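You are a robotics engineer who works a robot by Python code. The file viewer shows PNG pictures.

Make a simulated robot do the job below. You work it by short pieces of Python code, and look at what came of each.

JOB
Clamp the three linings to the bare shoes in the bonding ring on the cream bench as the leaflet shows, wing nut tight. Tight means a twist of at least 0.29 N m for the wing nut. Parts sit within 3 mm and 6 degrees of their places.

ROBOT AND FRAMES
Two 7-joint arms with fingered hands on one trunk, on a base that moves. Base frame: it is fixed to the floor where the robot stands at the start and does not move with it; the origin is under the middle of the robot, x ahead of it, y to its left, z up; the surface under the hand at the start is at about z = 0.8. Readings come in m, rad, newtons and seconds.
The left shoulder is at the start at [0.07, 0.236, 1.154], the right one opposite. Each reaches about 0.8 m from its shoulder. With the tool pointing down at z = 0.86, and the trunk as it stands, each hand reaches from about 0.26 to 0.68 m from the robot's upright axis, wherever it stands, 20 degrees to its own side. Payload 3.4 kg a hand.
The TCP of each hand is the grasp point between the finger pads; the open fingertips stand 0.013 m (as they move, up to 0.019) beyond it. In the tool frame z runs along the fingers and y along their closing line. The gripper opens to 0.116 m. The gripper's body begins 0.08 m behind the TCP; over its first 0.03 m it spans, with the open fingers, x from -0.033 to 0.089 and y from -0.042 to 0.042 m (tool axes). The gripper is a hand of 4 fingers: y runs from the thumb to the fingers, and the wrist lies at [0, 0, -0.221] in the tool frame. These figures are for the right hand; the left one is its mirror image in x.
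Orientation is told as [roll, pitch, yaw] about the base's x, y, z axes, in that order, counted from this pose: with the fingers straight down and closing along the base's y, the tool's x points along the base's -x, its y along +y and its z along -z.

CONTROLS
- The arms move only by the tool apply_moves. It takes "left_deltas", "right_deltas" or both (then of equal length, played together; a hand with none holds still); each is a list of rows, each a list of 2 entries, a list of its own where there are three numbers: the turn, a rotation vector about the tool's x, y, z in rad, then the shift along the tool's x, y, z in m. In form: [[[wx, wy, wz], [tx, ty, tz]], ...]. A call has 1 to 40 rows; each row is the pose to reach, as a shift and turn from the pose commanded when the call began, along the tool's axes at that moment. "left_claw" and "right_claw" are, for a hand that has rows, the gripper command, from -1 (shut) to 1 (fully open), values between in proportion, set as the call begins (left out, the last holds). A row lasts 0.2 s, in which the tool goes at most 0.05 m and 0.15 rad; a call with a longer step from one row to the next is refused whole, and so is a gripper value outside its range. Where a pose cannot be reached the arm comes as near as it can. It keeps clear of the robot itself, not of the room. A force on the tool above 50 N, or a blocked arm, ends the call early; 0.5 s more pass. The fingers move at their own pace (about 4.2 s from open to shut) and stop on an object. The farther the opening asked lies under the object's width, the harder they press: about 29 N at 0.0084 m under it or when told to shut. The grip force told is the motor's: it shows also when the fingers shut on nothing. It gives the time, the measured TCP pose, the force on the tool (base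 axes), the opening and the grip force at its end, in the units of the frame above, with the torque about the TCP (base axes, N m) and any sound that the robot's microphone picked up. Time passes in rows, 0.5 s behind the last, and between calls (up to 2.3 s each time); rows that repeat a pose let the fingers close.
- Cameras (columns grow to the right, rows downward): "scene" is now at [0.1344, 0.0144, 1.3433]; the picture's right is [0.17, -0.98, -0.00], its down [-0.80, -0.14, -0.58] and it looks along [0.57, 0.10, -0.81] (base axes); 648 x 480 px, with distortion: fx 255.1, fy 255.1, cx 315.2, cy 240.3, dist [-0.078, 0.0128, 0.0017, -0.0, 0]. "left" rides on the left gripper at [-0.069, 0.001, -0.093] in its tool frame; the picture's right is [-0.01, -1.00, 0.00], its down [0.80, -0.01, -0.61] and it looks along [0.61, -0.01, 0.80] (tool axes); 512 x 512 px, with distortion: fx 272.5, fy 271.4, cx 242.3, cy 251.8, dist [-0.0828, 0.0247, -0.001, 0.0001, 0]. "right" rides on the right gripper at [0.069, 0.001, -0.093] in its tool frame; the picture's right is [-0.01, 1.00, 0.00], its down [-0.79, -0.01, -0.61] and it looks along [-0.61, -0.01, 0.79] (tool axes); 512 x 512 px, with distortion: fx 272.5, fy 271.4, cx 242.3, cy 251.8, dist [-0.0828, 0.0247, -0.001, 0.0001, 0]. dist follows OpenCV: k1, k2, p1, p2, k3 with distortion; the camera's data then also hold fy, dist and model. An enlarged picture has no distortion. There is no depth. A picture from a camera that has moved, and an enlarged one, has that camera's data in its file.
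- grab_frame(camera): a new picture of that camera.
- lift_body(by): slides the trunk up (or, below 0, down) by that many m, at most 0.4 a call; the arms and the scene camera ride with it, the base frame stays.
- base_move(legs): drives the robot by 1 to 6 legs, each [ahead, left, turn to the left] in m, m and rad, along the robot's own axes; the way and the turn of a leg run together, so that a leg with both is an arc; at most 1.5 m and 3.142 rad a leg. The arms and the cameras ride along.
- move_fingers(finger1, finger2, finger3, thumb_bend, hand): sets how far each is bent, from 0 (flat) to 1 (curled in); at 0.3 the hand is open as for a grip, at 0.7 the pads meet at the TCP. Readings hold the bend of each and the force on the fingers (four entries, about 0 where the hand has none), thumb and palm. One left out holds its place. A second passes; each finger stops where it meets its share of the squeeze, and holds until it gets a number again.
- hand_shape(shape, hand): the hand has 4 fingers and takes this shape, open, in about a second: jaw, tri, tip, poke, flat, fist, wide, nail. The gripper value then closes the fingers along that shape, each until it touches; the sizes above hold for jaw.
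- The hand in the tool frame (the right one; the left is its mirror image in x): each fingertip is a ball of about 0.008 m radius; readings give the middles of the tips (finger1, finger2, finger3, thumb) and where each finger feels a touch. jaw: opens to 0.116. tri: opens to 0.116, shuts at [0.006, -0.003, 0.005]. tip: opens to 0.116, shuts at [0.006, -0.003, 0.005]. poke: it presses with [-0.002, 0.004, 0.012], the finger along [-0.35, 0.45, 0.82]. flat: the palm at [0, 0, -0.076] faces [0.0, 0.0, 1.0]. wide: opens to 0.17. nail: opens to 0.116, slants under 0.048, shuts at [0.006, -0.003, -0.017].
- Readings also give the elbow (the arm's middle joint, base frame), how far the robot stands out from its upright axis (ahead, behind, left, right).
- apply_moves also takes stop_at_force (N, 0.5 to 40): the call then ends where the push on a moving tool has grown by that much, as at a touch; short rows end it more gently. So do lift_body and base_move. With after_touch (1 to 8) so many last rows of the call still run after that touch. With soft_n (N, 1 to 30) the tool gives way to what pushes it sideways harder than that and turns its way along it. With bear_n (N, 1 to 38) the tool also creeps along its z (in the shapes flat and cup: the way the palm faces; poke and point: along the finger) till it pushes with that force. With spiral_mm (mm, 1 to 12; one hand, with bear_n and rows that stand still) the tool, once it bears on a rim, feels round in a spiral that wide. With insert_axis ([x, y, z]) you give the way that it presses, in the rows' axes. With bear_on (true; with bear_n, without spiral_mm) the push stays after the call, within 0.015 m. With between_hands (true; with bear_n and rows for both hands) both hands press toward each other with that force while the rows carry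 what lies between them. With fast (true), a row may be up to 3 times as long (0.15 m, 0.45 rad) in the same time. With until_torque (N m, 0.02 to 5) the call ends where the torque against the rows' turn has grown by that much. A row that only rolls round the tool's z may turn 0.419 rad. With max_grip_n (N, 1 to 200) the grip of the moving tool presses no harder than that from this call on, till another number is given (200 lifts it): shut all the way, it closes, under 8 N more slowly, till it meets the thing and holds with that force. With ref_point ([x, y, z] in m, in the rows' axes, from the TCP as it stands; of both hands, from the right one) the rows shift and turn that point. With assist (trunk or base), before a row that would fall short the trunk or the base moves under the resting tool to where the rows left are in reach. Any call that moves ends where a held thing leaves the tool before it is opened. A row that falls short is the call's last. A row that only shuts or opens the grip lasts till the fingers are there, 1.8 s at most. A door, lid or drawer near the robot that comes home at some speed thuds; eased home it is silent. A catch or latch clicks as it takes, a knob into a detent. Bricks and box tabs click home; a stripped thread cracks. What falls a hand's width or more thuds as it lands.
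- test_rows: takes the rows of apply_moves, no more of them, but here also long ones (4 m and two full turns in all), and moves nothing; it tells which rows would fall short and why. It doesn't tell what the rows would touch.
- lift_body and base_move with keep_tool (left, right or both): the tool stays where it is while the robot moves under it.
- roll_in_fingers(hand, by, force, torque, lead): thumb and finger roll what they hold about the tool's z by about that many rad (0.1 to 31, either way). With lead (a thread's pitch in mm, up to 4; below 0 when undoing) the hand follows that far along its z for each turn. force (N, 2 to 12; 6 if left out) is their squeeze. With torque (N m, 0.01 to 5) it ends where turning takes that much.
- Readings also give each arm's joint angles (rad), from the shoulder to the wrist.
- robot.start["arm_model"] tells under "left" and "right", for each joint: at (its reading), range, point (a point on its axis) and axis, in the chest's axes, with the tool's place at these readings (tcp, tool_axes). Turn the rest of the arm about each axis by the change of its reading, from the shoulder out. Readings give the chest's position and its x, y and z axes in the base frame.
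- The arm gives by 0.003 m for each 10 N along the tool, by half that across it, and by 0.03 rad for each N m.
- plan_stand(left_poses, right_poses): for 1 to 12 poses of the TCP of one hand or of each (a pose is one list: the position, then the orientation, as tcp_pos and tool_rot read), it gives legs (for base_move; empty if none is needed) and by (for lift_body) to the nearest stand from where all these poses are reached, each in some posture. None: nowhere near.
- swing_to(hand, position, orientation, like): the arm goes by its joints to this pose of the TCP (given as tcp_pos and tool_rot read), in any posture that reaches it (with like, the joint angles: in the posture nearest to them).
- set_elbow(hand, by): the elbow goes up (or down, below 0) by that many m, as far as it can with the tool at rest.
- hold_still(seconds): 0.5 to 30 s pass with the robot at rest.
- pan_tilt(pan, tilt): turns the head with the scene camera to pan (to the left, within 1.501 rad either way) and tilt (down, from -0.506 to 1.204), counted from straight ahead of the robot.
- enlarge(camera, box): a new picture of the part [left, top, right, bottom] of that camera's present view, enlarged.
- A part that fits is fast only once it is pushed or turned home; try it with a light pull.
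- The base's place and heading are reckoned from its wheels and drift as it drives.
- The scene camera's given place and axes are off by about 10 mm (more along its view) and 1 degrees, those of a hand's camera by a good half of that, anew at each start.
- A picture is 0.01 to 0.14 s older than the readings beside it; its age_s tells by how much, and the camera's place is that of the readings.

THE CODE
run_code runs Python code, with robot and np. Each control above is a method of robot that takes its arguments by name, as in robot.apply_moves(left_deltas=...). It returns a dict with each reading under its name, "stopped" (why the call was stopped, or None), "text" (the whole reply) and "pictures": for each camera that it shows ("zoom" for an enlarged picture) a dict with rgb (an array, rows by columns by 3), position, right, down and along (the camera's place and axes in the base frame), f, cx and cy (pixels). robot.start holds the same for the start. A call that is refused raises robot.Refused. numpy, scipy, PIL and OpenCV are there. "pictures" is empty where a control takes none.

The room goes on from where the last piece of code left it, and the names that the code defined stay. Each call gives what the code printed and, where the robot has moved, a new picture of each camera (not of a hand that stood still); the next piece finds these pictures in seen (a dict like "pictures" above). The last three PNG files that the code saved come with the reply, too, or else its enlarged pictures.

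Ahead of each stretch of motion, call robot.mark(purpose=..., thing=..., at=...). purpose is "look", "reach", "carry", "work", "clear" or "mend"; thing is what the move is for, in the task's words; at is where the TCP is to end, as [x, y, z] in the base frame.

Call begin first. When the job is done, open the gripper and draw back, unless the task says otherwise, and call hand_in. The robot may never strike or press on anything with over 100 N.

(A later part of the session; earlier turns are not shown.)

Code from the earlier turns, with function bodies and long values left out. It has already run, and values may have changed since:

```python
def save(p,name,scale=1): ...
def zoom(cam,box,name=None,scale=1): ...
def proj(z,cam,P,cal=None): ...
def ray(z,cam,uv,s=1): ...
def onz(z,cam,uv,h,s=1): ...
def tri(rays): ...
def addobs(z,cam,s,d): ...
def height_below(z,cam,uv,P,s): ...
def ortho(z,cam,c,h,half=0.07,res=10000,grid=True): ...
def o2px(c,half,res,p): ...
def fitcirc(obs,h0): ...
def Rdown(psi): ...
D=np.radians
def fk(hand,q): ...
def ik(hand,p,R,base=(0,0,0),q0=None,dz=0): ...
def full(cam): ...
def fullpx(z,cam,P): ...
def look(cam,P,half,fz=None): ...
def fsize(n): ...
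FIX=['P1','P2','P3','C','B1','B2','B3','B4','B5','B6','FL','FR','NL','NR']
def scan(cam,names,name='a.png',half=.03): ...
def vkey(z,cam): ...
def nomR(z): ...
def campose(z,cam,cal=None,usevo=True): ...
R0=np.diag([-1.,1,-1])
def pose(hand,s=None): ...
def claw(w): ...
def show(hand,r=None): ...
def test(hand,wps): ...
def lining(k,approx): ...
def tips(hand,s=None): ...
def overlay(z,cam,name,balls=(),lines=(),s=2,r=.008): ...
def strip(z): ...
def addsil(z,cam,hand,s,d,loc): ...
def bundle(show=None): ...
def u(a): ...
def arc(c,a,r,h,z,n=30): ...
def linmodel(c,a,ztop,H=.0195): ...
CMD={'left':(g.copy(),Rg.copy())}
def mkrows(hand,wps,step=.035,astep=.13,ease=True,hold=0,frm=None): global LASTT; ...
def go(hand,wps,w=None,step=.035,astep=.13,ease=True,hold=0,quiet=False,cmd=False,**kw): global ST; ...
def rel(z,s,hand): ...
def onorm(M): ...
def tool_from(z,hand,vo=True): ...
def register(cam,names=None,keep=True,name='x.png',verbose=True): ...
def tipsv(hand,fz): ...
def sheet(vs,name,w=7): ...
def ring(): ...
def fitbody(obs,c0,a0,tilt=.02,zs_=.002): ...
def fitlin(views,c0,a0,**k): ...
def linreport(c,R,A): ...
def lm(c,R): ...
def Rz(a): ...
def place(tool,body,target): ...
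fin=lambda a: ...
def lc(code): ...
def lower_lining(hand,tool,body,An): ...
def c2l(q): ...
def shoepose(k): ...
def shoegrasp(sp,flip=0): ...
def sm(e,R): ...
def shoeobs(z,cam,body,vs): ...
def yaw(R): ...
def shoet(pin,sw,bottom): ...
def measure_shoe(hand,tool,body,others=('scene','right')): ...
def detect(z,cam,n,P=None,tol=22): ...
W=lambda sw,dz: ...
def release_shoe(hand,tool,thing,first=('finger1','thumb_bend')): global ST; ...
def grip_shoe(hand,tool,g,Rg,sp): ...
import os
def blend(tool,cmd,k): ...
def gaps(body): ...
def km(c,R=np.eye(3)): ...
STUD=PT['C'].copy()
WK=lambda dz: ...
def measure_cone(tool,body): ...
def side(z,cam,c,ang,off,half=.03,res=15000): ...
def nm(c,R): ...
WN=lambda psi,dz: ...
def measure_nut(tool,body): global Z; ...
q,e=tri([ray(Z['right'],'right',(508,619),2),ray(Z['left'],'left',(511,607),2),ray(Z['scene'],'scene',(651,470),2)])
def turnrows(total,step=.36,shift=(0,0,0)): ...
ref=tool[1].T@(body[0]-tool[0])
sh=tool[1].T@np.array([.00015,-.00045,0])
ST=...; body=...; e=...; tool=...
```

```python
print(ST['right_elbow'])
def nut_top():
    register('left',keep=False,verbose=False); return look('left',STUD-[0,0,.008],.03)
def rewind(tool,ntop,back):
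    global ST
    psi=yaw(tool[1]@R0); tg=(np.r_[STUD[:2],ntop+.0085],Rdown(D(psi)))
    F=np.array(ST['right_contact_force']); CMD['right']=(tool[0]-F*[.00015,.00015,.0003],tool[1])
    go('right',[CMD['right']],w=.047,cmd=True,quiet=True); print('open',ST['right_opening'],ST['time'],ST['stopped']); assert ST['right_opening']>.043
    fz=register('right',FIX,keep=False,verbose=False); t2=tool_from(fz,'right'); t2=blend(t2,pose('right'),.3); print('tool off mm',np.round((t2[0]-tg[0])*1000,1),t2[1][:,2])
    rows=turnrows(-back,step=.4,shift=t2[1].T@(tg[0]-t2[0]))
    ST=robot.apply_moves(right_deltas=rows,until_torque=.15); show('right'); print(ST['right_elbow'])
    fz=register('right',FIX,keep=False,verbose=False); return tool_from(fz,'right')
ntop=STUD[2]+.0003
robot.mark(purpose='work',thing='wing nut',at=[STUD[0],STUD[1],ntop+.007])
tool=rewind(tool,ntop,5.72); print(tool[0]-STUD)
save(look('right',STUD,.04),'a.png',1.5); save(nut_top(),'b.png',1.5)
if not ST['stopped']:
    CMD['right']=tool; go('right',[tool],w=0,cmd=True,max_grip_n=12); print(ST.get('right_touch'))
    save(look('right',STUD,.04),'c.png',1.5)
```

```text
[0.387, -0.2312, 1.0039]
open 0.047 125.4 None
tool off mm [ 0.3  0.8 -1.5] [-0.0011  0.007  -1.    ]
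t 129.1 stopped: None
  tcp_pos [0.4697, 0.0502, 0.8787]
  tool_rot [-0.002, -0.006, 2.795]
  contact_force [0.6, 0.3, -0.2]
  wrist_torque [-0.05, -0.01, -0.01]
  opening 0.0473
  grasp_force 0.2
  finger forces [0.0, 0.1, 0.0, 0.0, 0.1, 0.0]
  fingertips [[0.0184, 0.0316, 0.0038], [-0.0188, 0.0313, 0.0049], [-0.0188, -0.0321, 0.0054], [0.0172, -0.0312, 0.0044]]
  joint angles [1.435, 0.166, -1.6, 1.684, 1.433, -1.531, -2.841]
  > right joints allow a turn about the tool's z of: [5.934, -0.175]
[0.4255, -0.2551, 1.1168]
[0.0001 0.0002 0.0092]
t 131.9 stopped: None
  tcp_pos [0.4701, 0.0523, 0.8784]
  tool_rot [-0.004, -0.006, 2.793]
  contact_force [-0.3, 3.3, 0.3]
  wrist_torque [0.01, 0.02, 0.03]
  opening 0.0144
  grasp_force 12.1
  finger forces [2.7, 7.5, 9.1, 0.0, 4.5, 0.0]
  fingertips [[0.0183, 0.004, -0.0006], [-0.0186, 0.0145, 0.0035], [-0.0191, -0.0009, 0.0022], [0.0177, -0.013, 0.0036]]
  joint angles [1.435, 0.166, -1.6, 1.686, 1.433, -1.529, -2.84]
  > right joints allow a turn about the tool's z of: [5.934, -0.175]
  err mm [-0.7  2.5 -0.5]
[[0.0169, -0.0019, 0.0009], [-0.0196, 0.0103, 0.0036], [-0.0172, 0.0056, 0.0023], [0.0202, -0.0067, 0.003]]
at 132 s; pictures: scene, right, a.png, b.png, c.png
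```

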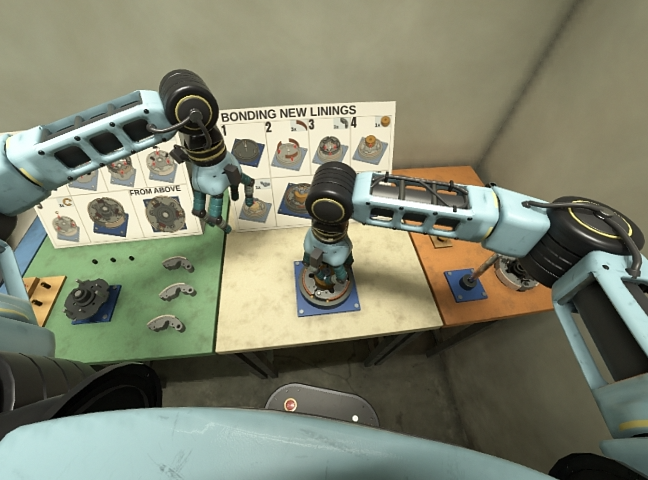

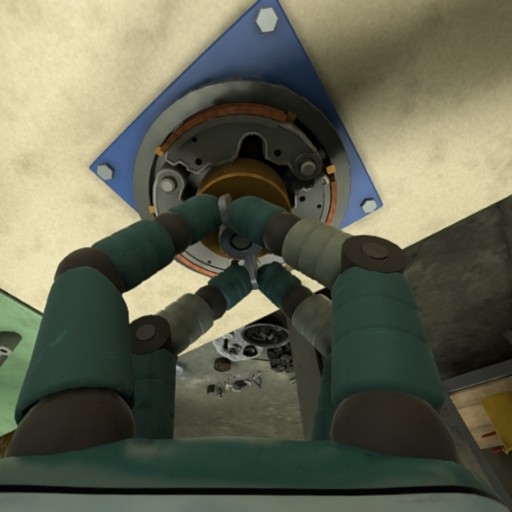

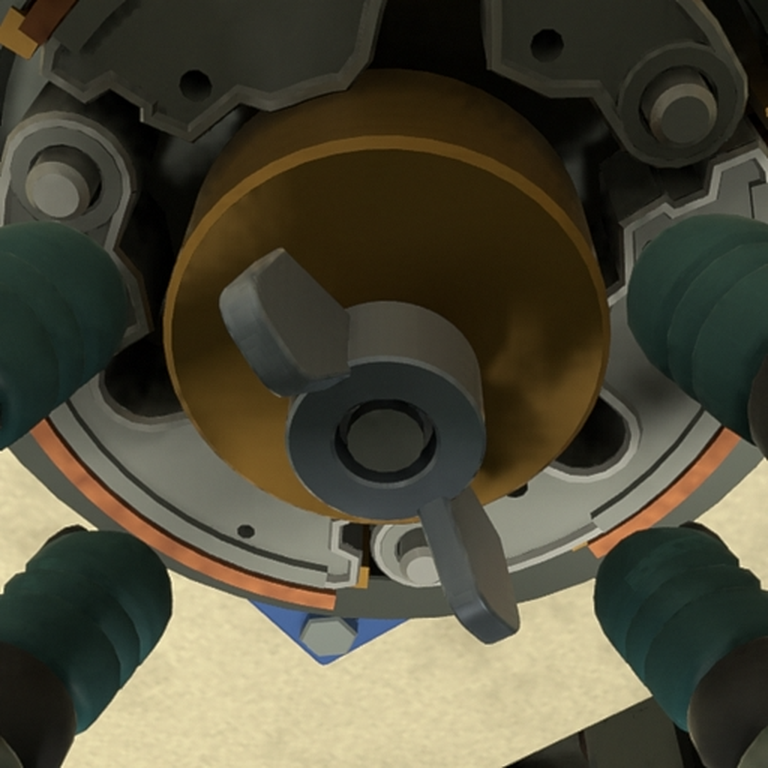

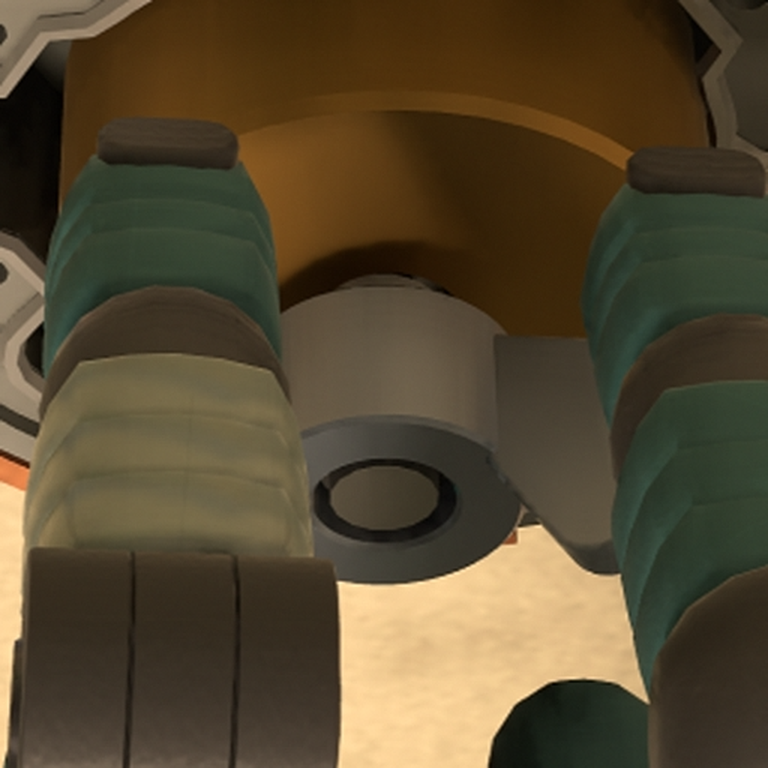

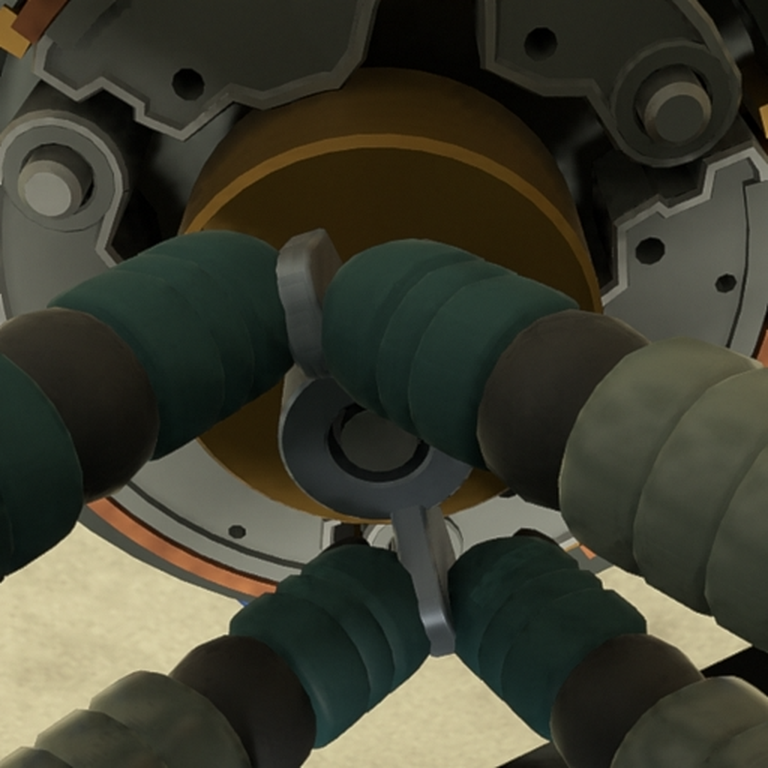

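```python
def stroke(total,tq=.25,step=.36):
    global ST
    F=np.array(ST['right_contact_force']); F[2]=0; Rt=pose('right')[1]; d=Rt.T@F*.00025*(np.linalg.norm(F)>1.5); d[2]=0
    ST=robot.apply_moves(right_deltas=turnrows(total,step,shift=d),ref_point=(np.array([0,0,.008])-d).tolist(),bear_n=2.5,until_torque=tq); show('right')
    fz=register('right',FIX,keep=False,verbose=False); t=tool_from(fz,'right'); print('tool - stud top',np.round((t[0]-STUD)*1000,1)); return t
def nutview(ntop,name):
    z=nut_top(); z['rgb']=(255*(z['rgb']/255)**.7).astype(np.uint8); overlay(z,'left',name,lines=nm(np.r_[STUD[:2],ntop],np.eye(3))[:3]); return z
tool=stroke(5.72); ntop-=.0015*6.0/6.283
nutview(ntop,'b.png'); save(look('right',STUD,.04),'c.png',1.5)
```

```text
t 135.9 stopped: None
  tcp_pos [0.4701, 0.0501, 0.8772]
  tool_rot [-0.009, -0.003, -2.923]
  contact_force [-1.5, 1.3, 1.4]
  wrist_torque [0.01, 0.0, 0.05]
  opening 0.0136
  grasp_force 11.7
  finger forces [4.4, 9.1, 10.3, 0.0, 4.9, 0.1]
  fingertips [[0.0181, 0.0032, -0.0007], [-0.0192, 0.0163, 0.003], [-0.0191, -0.0009, 0.0022], [0.0178, -0.0131, 0.0033]]
  joint angles [0.885, 0.038, -1.079, 1.686, 0.873, -1.99, 2.665]
  > right joints allow a turn about the tool's z of: [0.349, -5.76]
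tool - stud top [-0.8  0.9  7.7]
at 136 s; pictures: scene, right, b.png, c.png
```

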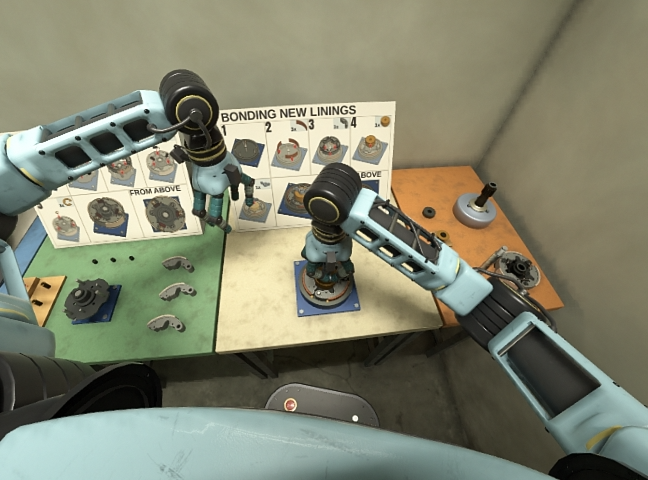

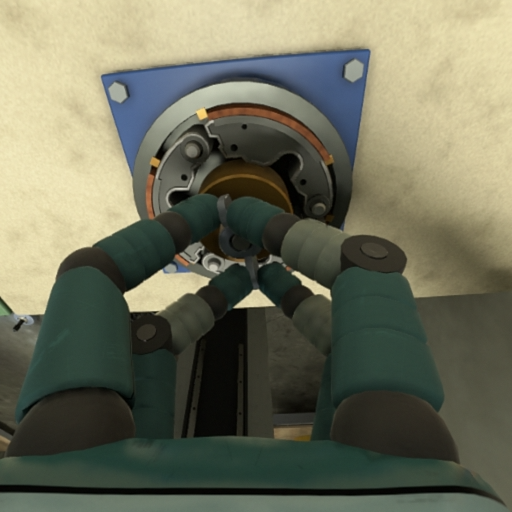

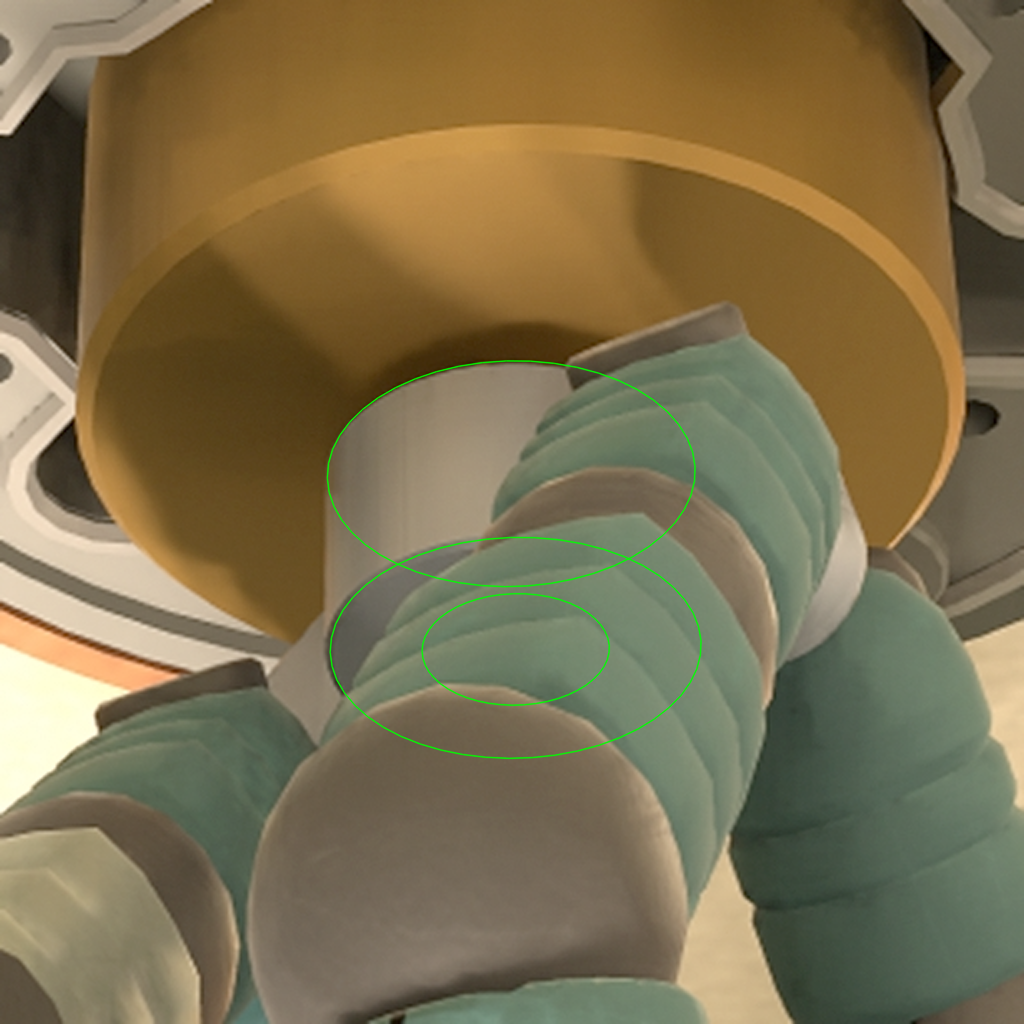

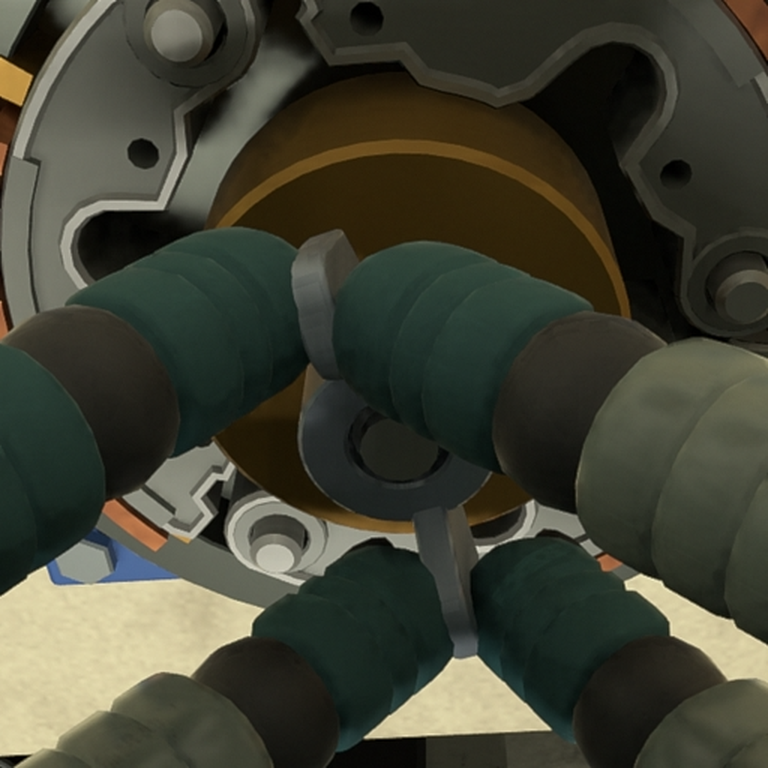

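```python
robot.mark(purpose='work',thing='wing nut',at=[float(STUD[0]),float(STUD[1]),float(ntop+.0085)])
tool=rewind(tool,ntop,3.42)
print('tool',np.round((tool[0]-STUD)*1000,1),yaw(tool[1]@R0))
def wingview(ntop,deg,name):
    z=nut_top(); z['rgb']=(255*(z['rgb']/255)**.7).astype(np.uint8); overlay(z,'left',name,lines=nm(np.r_[STUD[:2],ntop],Rz(deg))); return z
wingview(ntop,yaw(tool[1]@R0),'a.png')
z=look('right',STUD,.035); z['rgb']=(255*(z['rgb']/255)**.7).astype(np.uint8); overlay(z,'right','b.png',lines=nm(np.r_[STUD[:2],ntop],Rz(yaw(tool[1]@R0))))
```

```text
open 0.047 137.1 None
tool off mm [-0.6  0.3 -0.2] [-0.0048  0.008  -1.    ]
t 139.7 stopped: None
  tcp_pos [0.4719, 0.051, 0.8764]
  tool_rot [0.006, -0.001, 0.499]
  contact_force [-0.3, 0.2, 0.2]
  wrist_torque [-0.01, -0.03, -0.01]
  opening 0.047
  grasp_force 0.0
  finger forces [0.0, 0.0, 0.0, 0.1, 0.0, 0.2]
  fingertips [[0.0201, 0.0304, 0.0052], [-0.0194, 0.0304, 0.0053], [-0.0197, -0.0306, 0.0046], [0.0191, -0.0315, 0.0057]]
  joint angles [1.36, 0.166, -1.536, 1.684, 1.361, -1.588, -0.559]
  > right joints allow a turn about the tool's z of: [3.665, -2.443]
[0.4241, -0.2535, 1.0982]
tool [0.7 1.  7. ] 28.448627324254993
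at 140 s; pictures: scene, right, a.png, b.png
```

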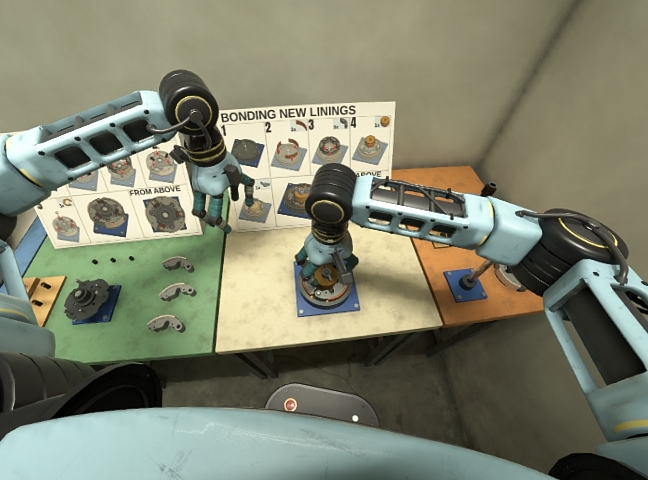

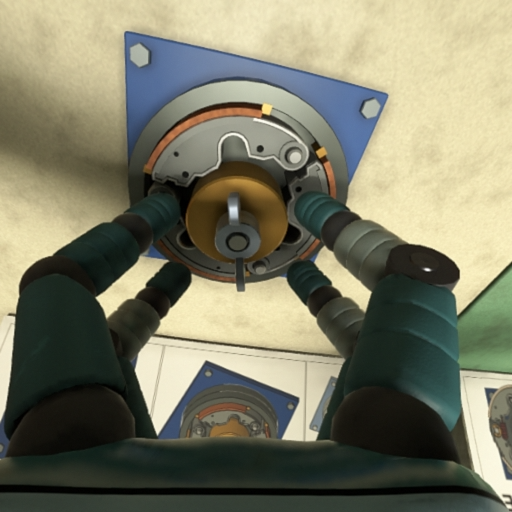

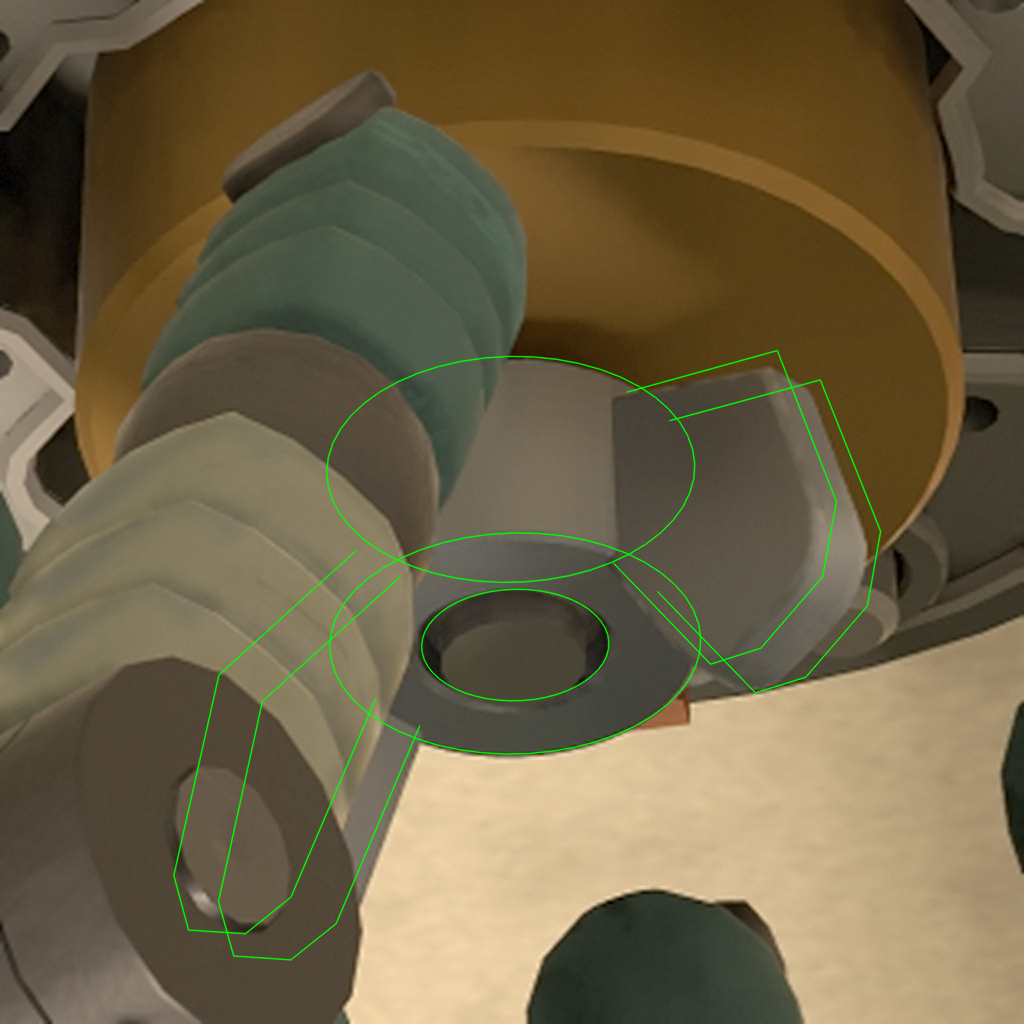

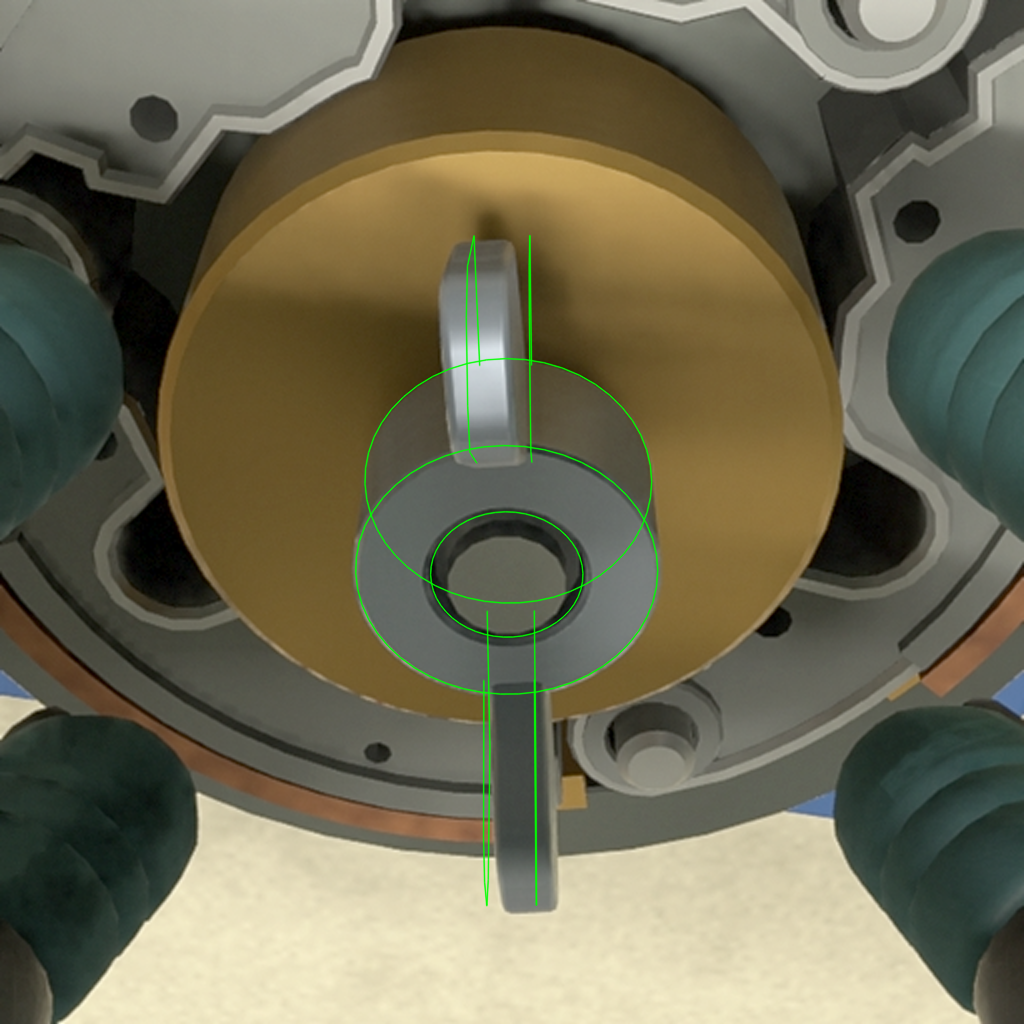

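```python
CMD['right']=tool
go('right',[(np.r_[STUD[:2],ntop+.008],Rdown(D(yaw(tool[1]@R0)+2)))],w=0,cmd=True,max_grip_n=12)
assert ST['stopped'] is None and ST['right_opening']<.012
tool=stroke(3.45)
ntop-=.0015*3.45/(2*np.pi)
wingview(ntop,yaw(tool[1]@R0),'a.png');
```

```text
t 140.5 stopped: None
  tcp_pos [0.47, 0.05, 0.8768]
  tool_rot [0.004, 0.001, 0.529]
  contact_force [-0.4, -0.2, 0.1]
  wrist_torque [0.0, 0.0, -0.04]
  opening 0.0293
  grasp_force 0.1
  finger forces [0.0, 0.0, 0.0, 0.0, 0.0, 0.0]
  fingertips [[0.0196, 0.0217, 0.0056], [-0.0185, 0.0226, 0.0046], [-0.0186, -0.0245, 0.0036], [0.0176, -0.0228, 0.0054]]
  joint angles [1.36, 0.169, -1.538, 1.689, 1.363, -1.588, -0.586]
  > right joints allow a turn about the tool's z of: [3.665, -2.269]
  err mm [-0.8  0.3  0.3]
Traceback (most recent call last):
  File "code75", line 3, in <module>
    assert ST['stopped'] is None and ST['right_opening']<.012
           ^^^^^^^^^^^^^^^^^^^^^^^^^^^^^^^^^^^^^^^^^^^^^^^^^^
AssertionError
at 141 s; pictures: scene, right
```

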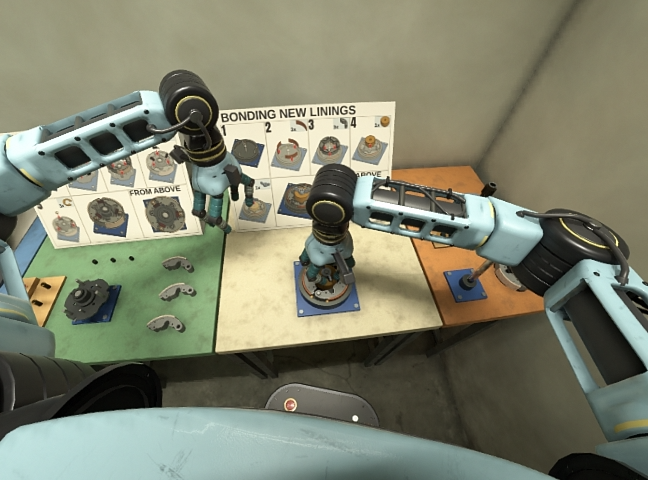

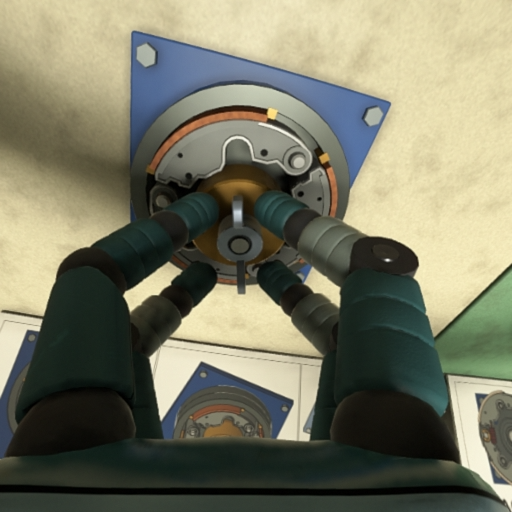

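```python
go('right',[CMD['right']],w=0,cmd=True,max_grip_n=12)
assert ST['stopped'] is None and ST['right_opening']<.012
tool=stroke(3.45)
ntop-=.0015*3.45/(2*np.pi)
wingview(ntop,yaw(tool[1]@R0),'a.png');
```

```text
t 142.4 stopped: None
  tcp_pos [0.4698, 0.0504, 0.8763]
  tool_rot [0.004, 0.001, 0.53]
  contact_force [-0.8, 1.4, 0.2]
  wrist_torque [0.04, 0.0, 0.05]
  opening 0.0
  grasp_force 12.4
  finger forces [11.2, 12.3, 10.0, 0.0, 11.9, 0.0]
  fingertips [[0.018, 0.0065, 0.0034], [-0.0189, 0.007, 0.005], [-0.0194, -0.0067, 0.004], [0.0184, -0.0061, 0.0043]]
  joint angles [1.358, 0.169, -1.538, 1.689, 1.363, -1.587, -0.588]
  > right joints allow a turn about the tool's z of: [3.665, -2.269]
  err mm [-1.   0.7 -0.2]
t 145.1 stopped: None
  tcp_pos [0.4718, 0.0491, 0.8747]
  tool_rot [-0.005, -0.002, -2.923]
  contact_force [1.9, 2.8, 0.6]
  wrist_torque [0.0, -0.01, 0.03]
  opening 0.0
  grasp_force 12.2
  finger forces [11.6, 11.7, 11.4, 0.0, 14.0, 0.0]
  fingertips [[0.018, 0.0065, 0.0034], [-0.0189, 0.007, 0.005], [-0.0194, -0.0067, 0.004], [0.0185, -0.008, 0.0041]]
  joint angles [1.009, 0.099, -1.206, 1.688, 1.021, -1.883, 2.744]
  > right joints allow a turn about the tool's z of: [0.349, -5.76]
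tool - stud top [ 0.4 -0.4  5.3]
at 145 s; pictures: scene, right, a.png
```

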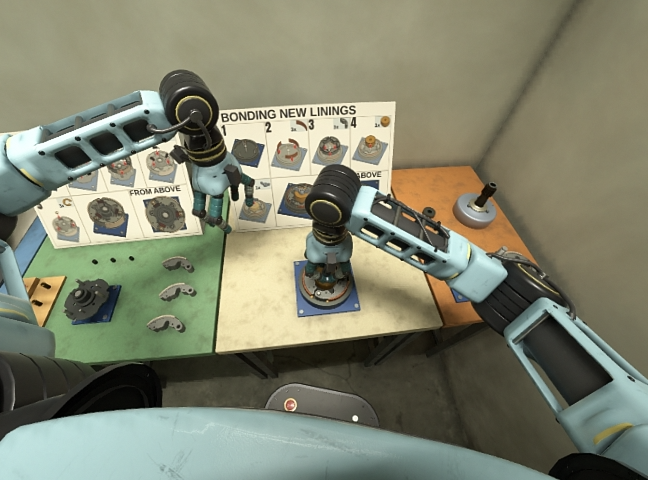

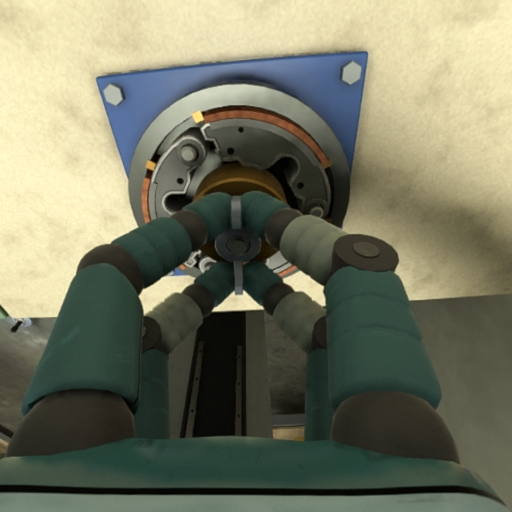

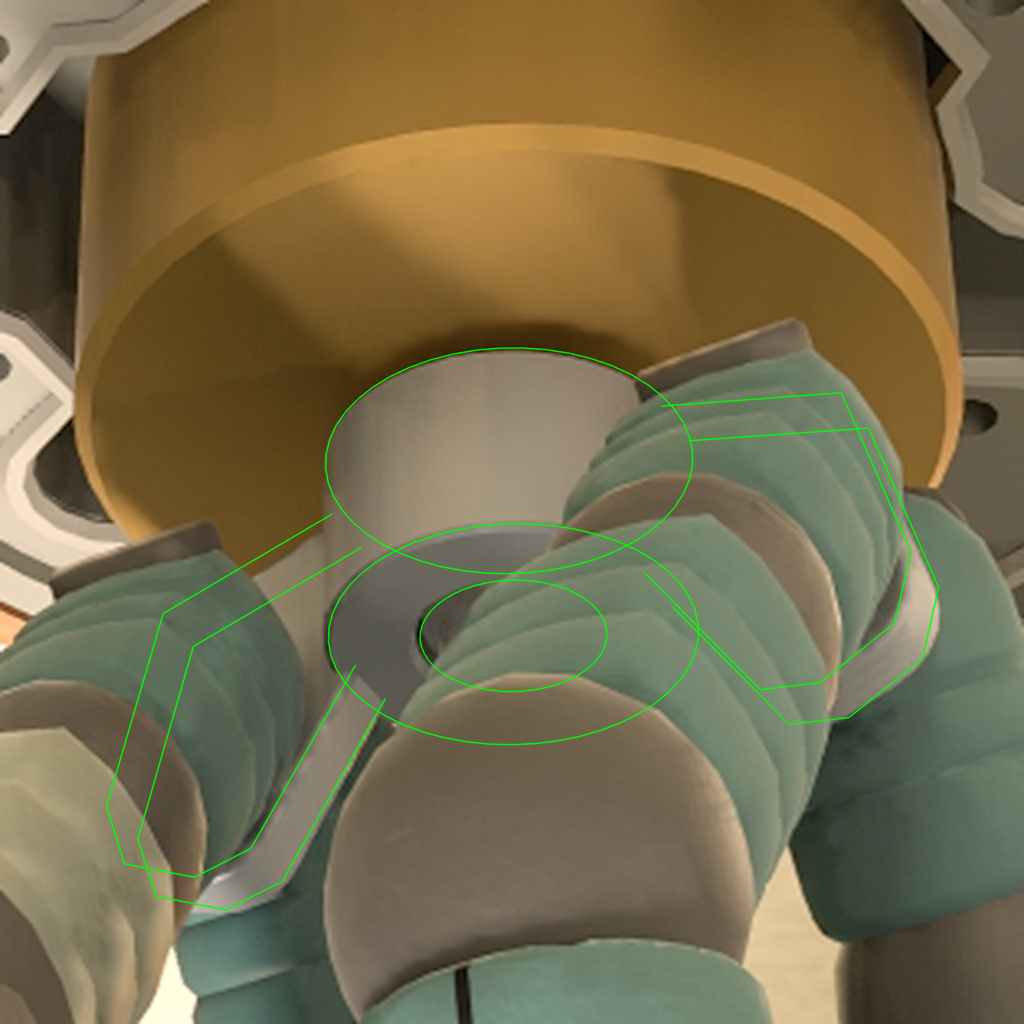

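```python
for i in range(2):
    robot.mark(purpose='work',thing='wing nut',at=[float(STUD[0]),float(STUD[1]),float(ntop+.0075)])
    tool=rewind(tool,ntop,np.pi); assert ST['stopped'] is None
    print('tool',np.round((tool[0]-STUD)*1000,1),yaw(tool[1]@R0)); assert np.linalg.norm((tool[0]-STUD)[:2])<.0025
    CMD['right']=tool; go('right',[tool],w=0,cmd=True,max_grip_n=15)
    assert ST['stopped'] is None and ST['right_opening']<.006
    y0=ST['right_tool_rot'][2]
    tool=stroke(np.pi,tq=.2)
    dy=(y0-ST['right_tool_rot'][2])%(2*np.pi); ntop-=.0015*dy/(2*np.pi); print('turned',dy,'ntop',ntop)
    if ST['stopped'] or abs(ST['right_wrist_torque'][2])>.12: break
wingview(ntop,yaw(tool[1]@R0),'a.png');
```

```text
open 0.0469 146.7 None
tool off mm [-0.2 -0.6 -2. ] [-0.003   0.0026 -1.    ]
Traceback (most recent call last):
  File "code77", line 3, in <module>
    tool=rewind(tool,ntop,np.pi); assert ST['stopped'] is None
  File "code71", line 12, in rewind
    ST=robot.apply_moves(right_deltas=rows,until_torque=.15); show('right'); print(ST['right_elbow'])
Refused: row 1 steps farther than a row can; nothing moved
at 147 s; pictures: scene, right, 1417_zoom.png, 1418_zoom.png, 1419_zoom.png
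```

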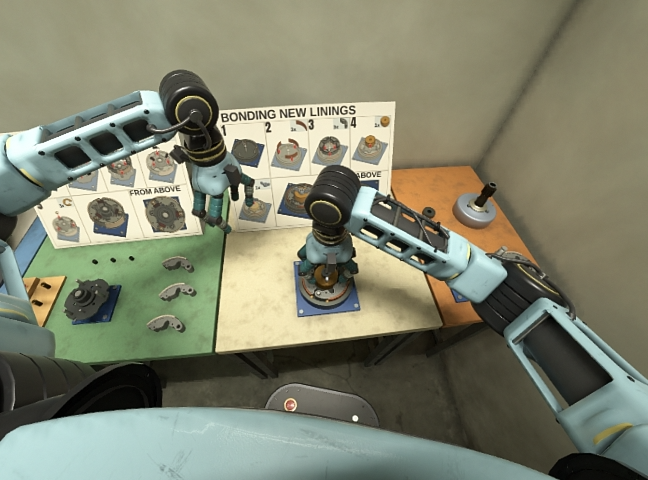

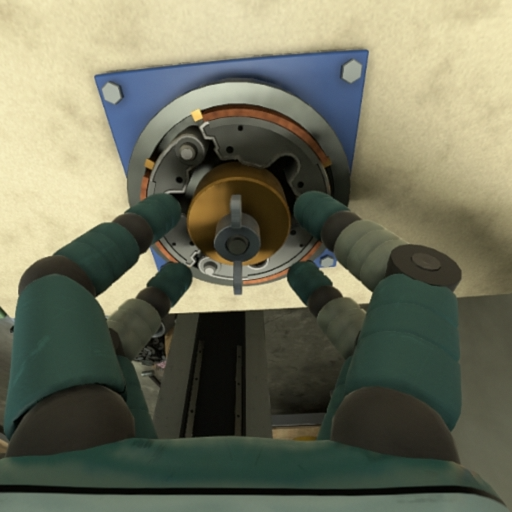

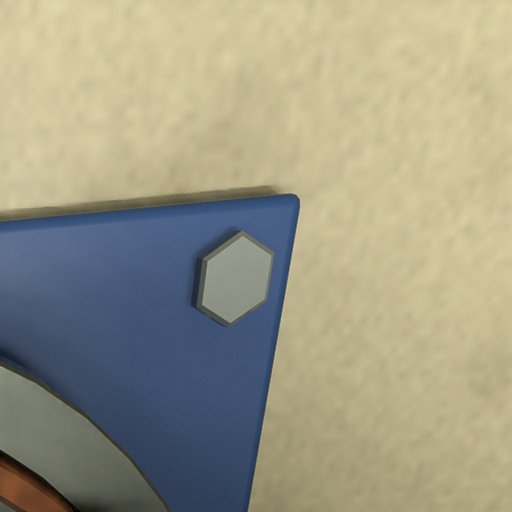

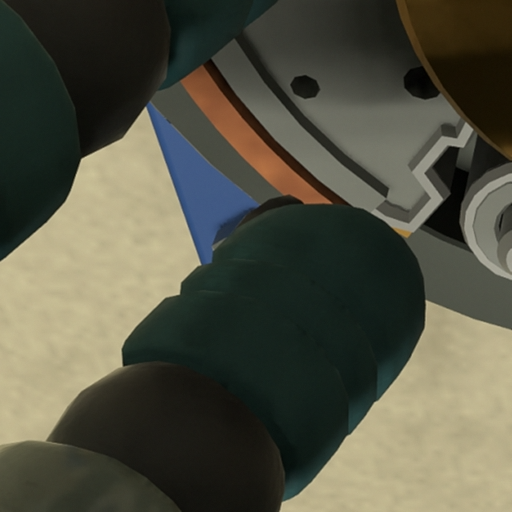

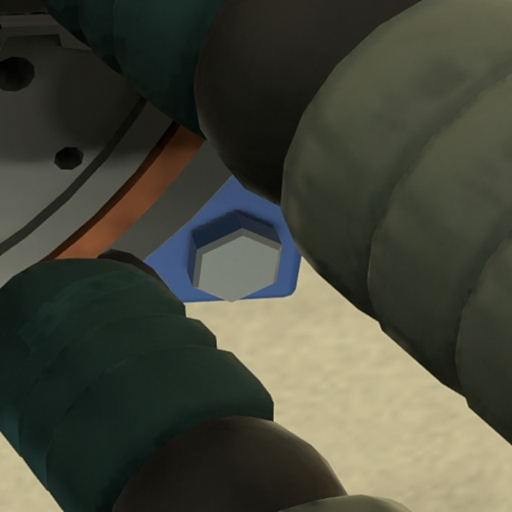

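```python
def rollback(ntop,back):
    global ST
    fz=register('right',FIX,keep=False,verbose=False); t2=blend(tool_from(fz,'right'),pose('right'),.3); tg=np.r_[STUD[:2],ntop+.008]
    sh=t2[1].T@(tg-t2[0]); print('tool off mm',np.round((t2[0]-tg)*1000,1))
    rows=turnrows(-back,step=.4)
    for r in rows: r[1]=(sh*r[0][2]/-back).tolist()
    ST=robot.apply_moves(right_deltas=rows,until_torque=.15); show('right')
    fz=register('right',FIX,keep=False,verbose=False); return tool_from(fz,'right')
def letgo(tool):
    F=np.array(ST['right_contact_force']); CMD['right']=(tool[0]-F*[.00015,.00015,.0003],tool[1])
    go('right',[CMD['right']],w=.047,cmd=True,quiet=True); print('open',ST['right_opening'],ST['time'],ST['stopped']); assert ST['right_opening']>.043
for i in range(2):
    robot.mark(purpose='work',thing='wing nut',at=[float(STUD[0]),float(STUD[1]),float(ntop+.0075)])
    if ST['right_opening']<.04: letgo(tool)
    tool=rollback(ntop,np.pi); assert ST['stopped'] is None
    print('tool',np.round((tool[0]-STUD)*1000,1),yaw(tool[1]@R0)); assert np.linalg.norm((tool[0]-STUD)[:2])<.0025
    CMD['right']=tool; go('right',[tool],w=0,cmd=True,max_grip_n=15)
    assert ST['stopped'] is None and ST['right_opening']<.006
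    y0=ST['right_tool_rot'][2]
    tool=stroke(np.pi,tq=.2,step=.29)
    dy=(y0-ST['right_tool_rot'][2])%(2*np.pi); ntop-=.0015*dy/(2*np.pi); print('turned',dy,'ntop',ntop)
    if ST['stopped'] or abs(ST['right_wrist_torque'][2])>.12: break
wingview(ntop,yaw(tool[1]@R0),'a.png');
```

```text
tool off mm [-0.2 -0.6 -1.5]
t 149.0 stopped: None
  tcp_pos [0.4719, 0.0494, 0.8751]
  tool_rot [0.0, 0.0, 0.222]
  contact_force [-0.2, -0.1, -0.1]
  wrist_torque [-0.01, 0.01, 0.01]
  opening 0.0473
  grasp_force 0.1
  finger forces [0.0, 0.1, 0.0, 0.0, 0.1, 0.0]
  fingertips [[0.0183, 0.0313, 0.005], [-0.0186, 0.0307, 0.0057], [-0.0189, -0.0317, 0.0044], [0.0178, -0.0315, 0.0037]]
  joint angles [1.321, 0.166, -1.503, 1.688, 1.326, -1.623, -0.29]
  > right joints allow a turn about the tool's z of: [3.491, -2.618]
tool [ 0.4 -0.8  6.3] 12.69242973522359
t 151.4 stopped: None
  tcp_pos [0.4694, 0.0496, 0.875]
  tool_rot [0.001, 0.001, 0.22]
  contact_force [-0.8, 3.1, 0.3]
  wrist_torque [0.06, -0.03, -0.04]
  opening 0.0025
  grasp_force 15.4
  finger forces [14.0, 12.7, 11.4, 0.0, 12.2, 0.0]
  fingertips [[0.0192, 0.0067, 0.0042], [-0.0191, 0.007, 0.0039], [-0.0185, -0.0083, 0.0024], [0.0179, -0.0064, 0.0046]]
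  joint angles [1.319, 0.166, -1.503, 1.688, 1.326, -1.621, -0.288]
  > right joints allow a turn about the tool's z of: [3.491, -2.618]
  err mm [-1.8  0.7 -1. ]
t 154.4 stopped: None
  tcp_pos [0.4708, 0.0498, 0.8747]
  tool_rot [-0.004, -0.003, -2.918]
  contact_force [-1.1, 4.1, 1.4]
  wrist_torque [0.01, -0.01, 0.04]
  opening 0.0026
  grasp_force 14.6
  finger forces [12.3, 11.9, 13.0, 0.1, 15.6, 0.0]
  fingertips [[0.0191, 0.0057, 0.0037], [-0.0185, 0.0059, 0.0042], [-0.0189, -0.0075, 0.0031], [0.0183, -0.0073, 0.0039]]
  joint angles [0.977, 0.091, -1.176, 1.686, 0.988, -1.906, 2.719]
  > right joints allow a turn about the tool's z of: [0.349, -5.76]
tool - stud top [-0.  -0.8  4.8]
turned 3.1380000000000003 ntop 0.8669723233196767
open 0.0467 156.8 None
tool off mm [ 0.2 -0.9  0.1]
t 159.4 stopped: None
  tcp_pos [0.4726, 0.0497, 0.8736]
  tool_rot [0.004, 0.001, 0.22]
  contact_force [-0.2, 0.3, 0.2]
  wrist_torque [0.0, 0.01, 0.01]
  opening 0.0467
  grasp_force 0.1
  finger forces [0.1, 0.0, 0.0, 0.0, 0.1, 0.1]
  fingertips [[0.0194, 0.0317, 0.0057], [-0.019, 0.03, 0.005], [-0.0191, -0.0304, 0.0048], [0.0178, -0.0324, 0.0051]]
  joint angles [1.333, 0.166, -1.517, 1.682, 1.34, -1.606, -0.286]
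  > right joints allow a turn about the tool's z of: [3.491, -2.618]
tool [ 1.  -0.6  4.7] 12.590010562455323
t 161.9 stopped: None
  tcp_pos [0.4725, 0.0497, 0.8731]
  tool_rot [0.004, 0.001, 0.22]
  contact_force [0.3, -0.9, 0.2]
  wrist_torque [0.05, -0.02, 0.08]
  opening 0.0001
  grasp_force 14.7
  finger forces [13.9, 14.5, 13.0, 0.1, 16.0, 0.0]
  fingertips [[0.0195, 0.0097, 0.0035], [-0.0193, 0.0078, 0.0051], [-0.0198, -0.0072, 0.0043], [0.0184, -0.0047, 0.0057]]
  joint angles [1.333, 0.168, -1.518, 1.682, 1.339, -1.606, -0.286]
  > right joints allow a turn about the tool's z of: [3.491, -2.618]
  err mm [ 0.7  0.7 -1.3]
t 164.9 stopped: None
  tcp_pos [0.4706, 0.0508, 0.8726]
  tool_rot [-0.007, -0.002, -2.917]
  contact_force [-3.4, 3.7, 1.2]
  wrist_torque [0.0, -0.03, 0.05]
  opening 0.0001
  grasp_force 15.1
  finger forces [13.4, 14.3, 14.1, 0.0, 17.5, 0.0]
  fingertips [[0.0195, 0.0097, 0.0035], [-0.0193, 0.0078, 0.0051], [-0.0198, -0.0072, 0.0043], [0.0184, -0.0056, 0.0044]]
  joint angles [1.0, 0.099, -1.203, 1.684, 1.014, -1.881, 2.73]
  > right joints allow a turn about the tool's z of: [0.349, -5.76]
tool - stud top [-0.7  0.3  3.3]
turned 3.137 ntop 0.8662234197349578
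at 165 s; pictures: scene, right, a.png
```

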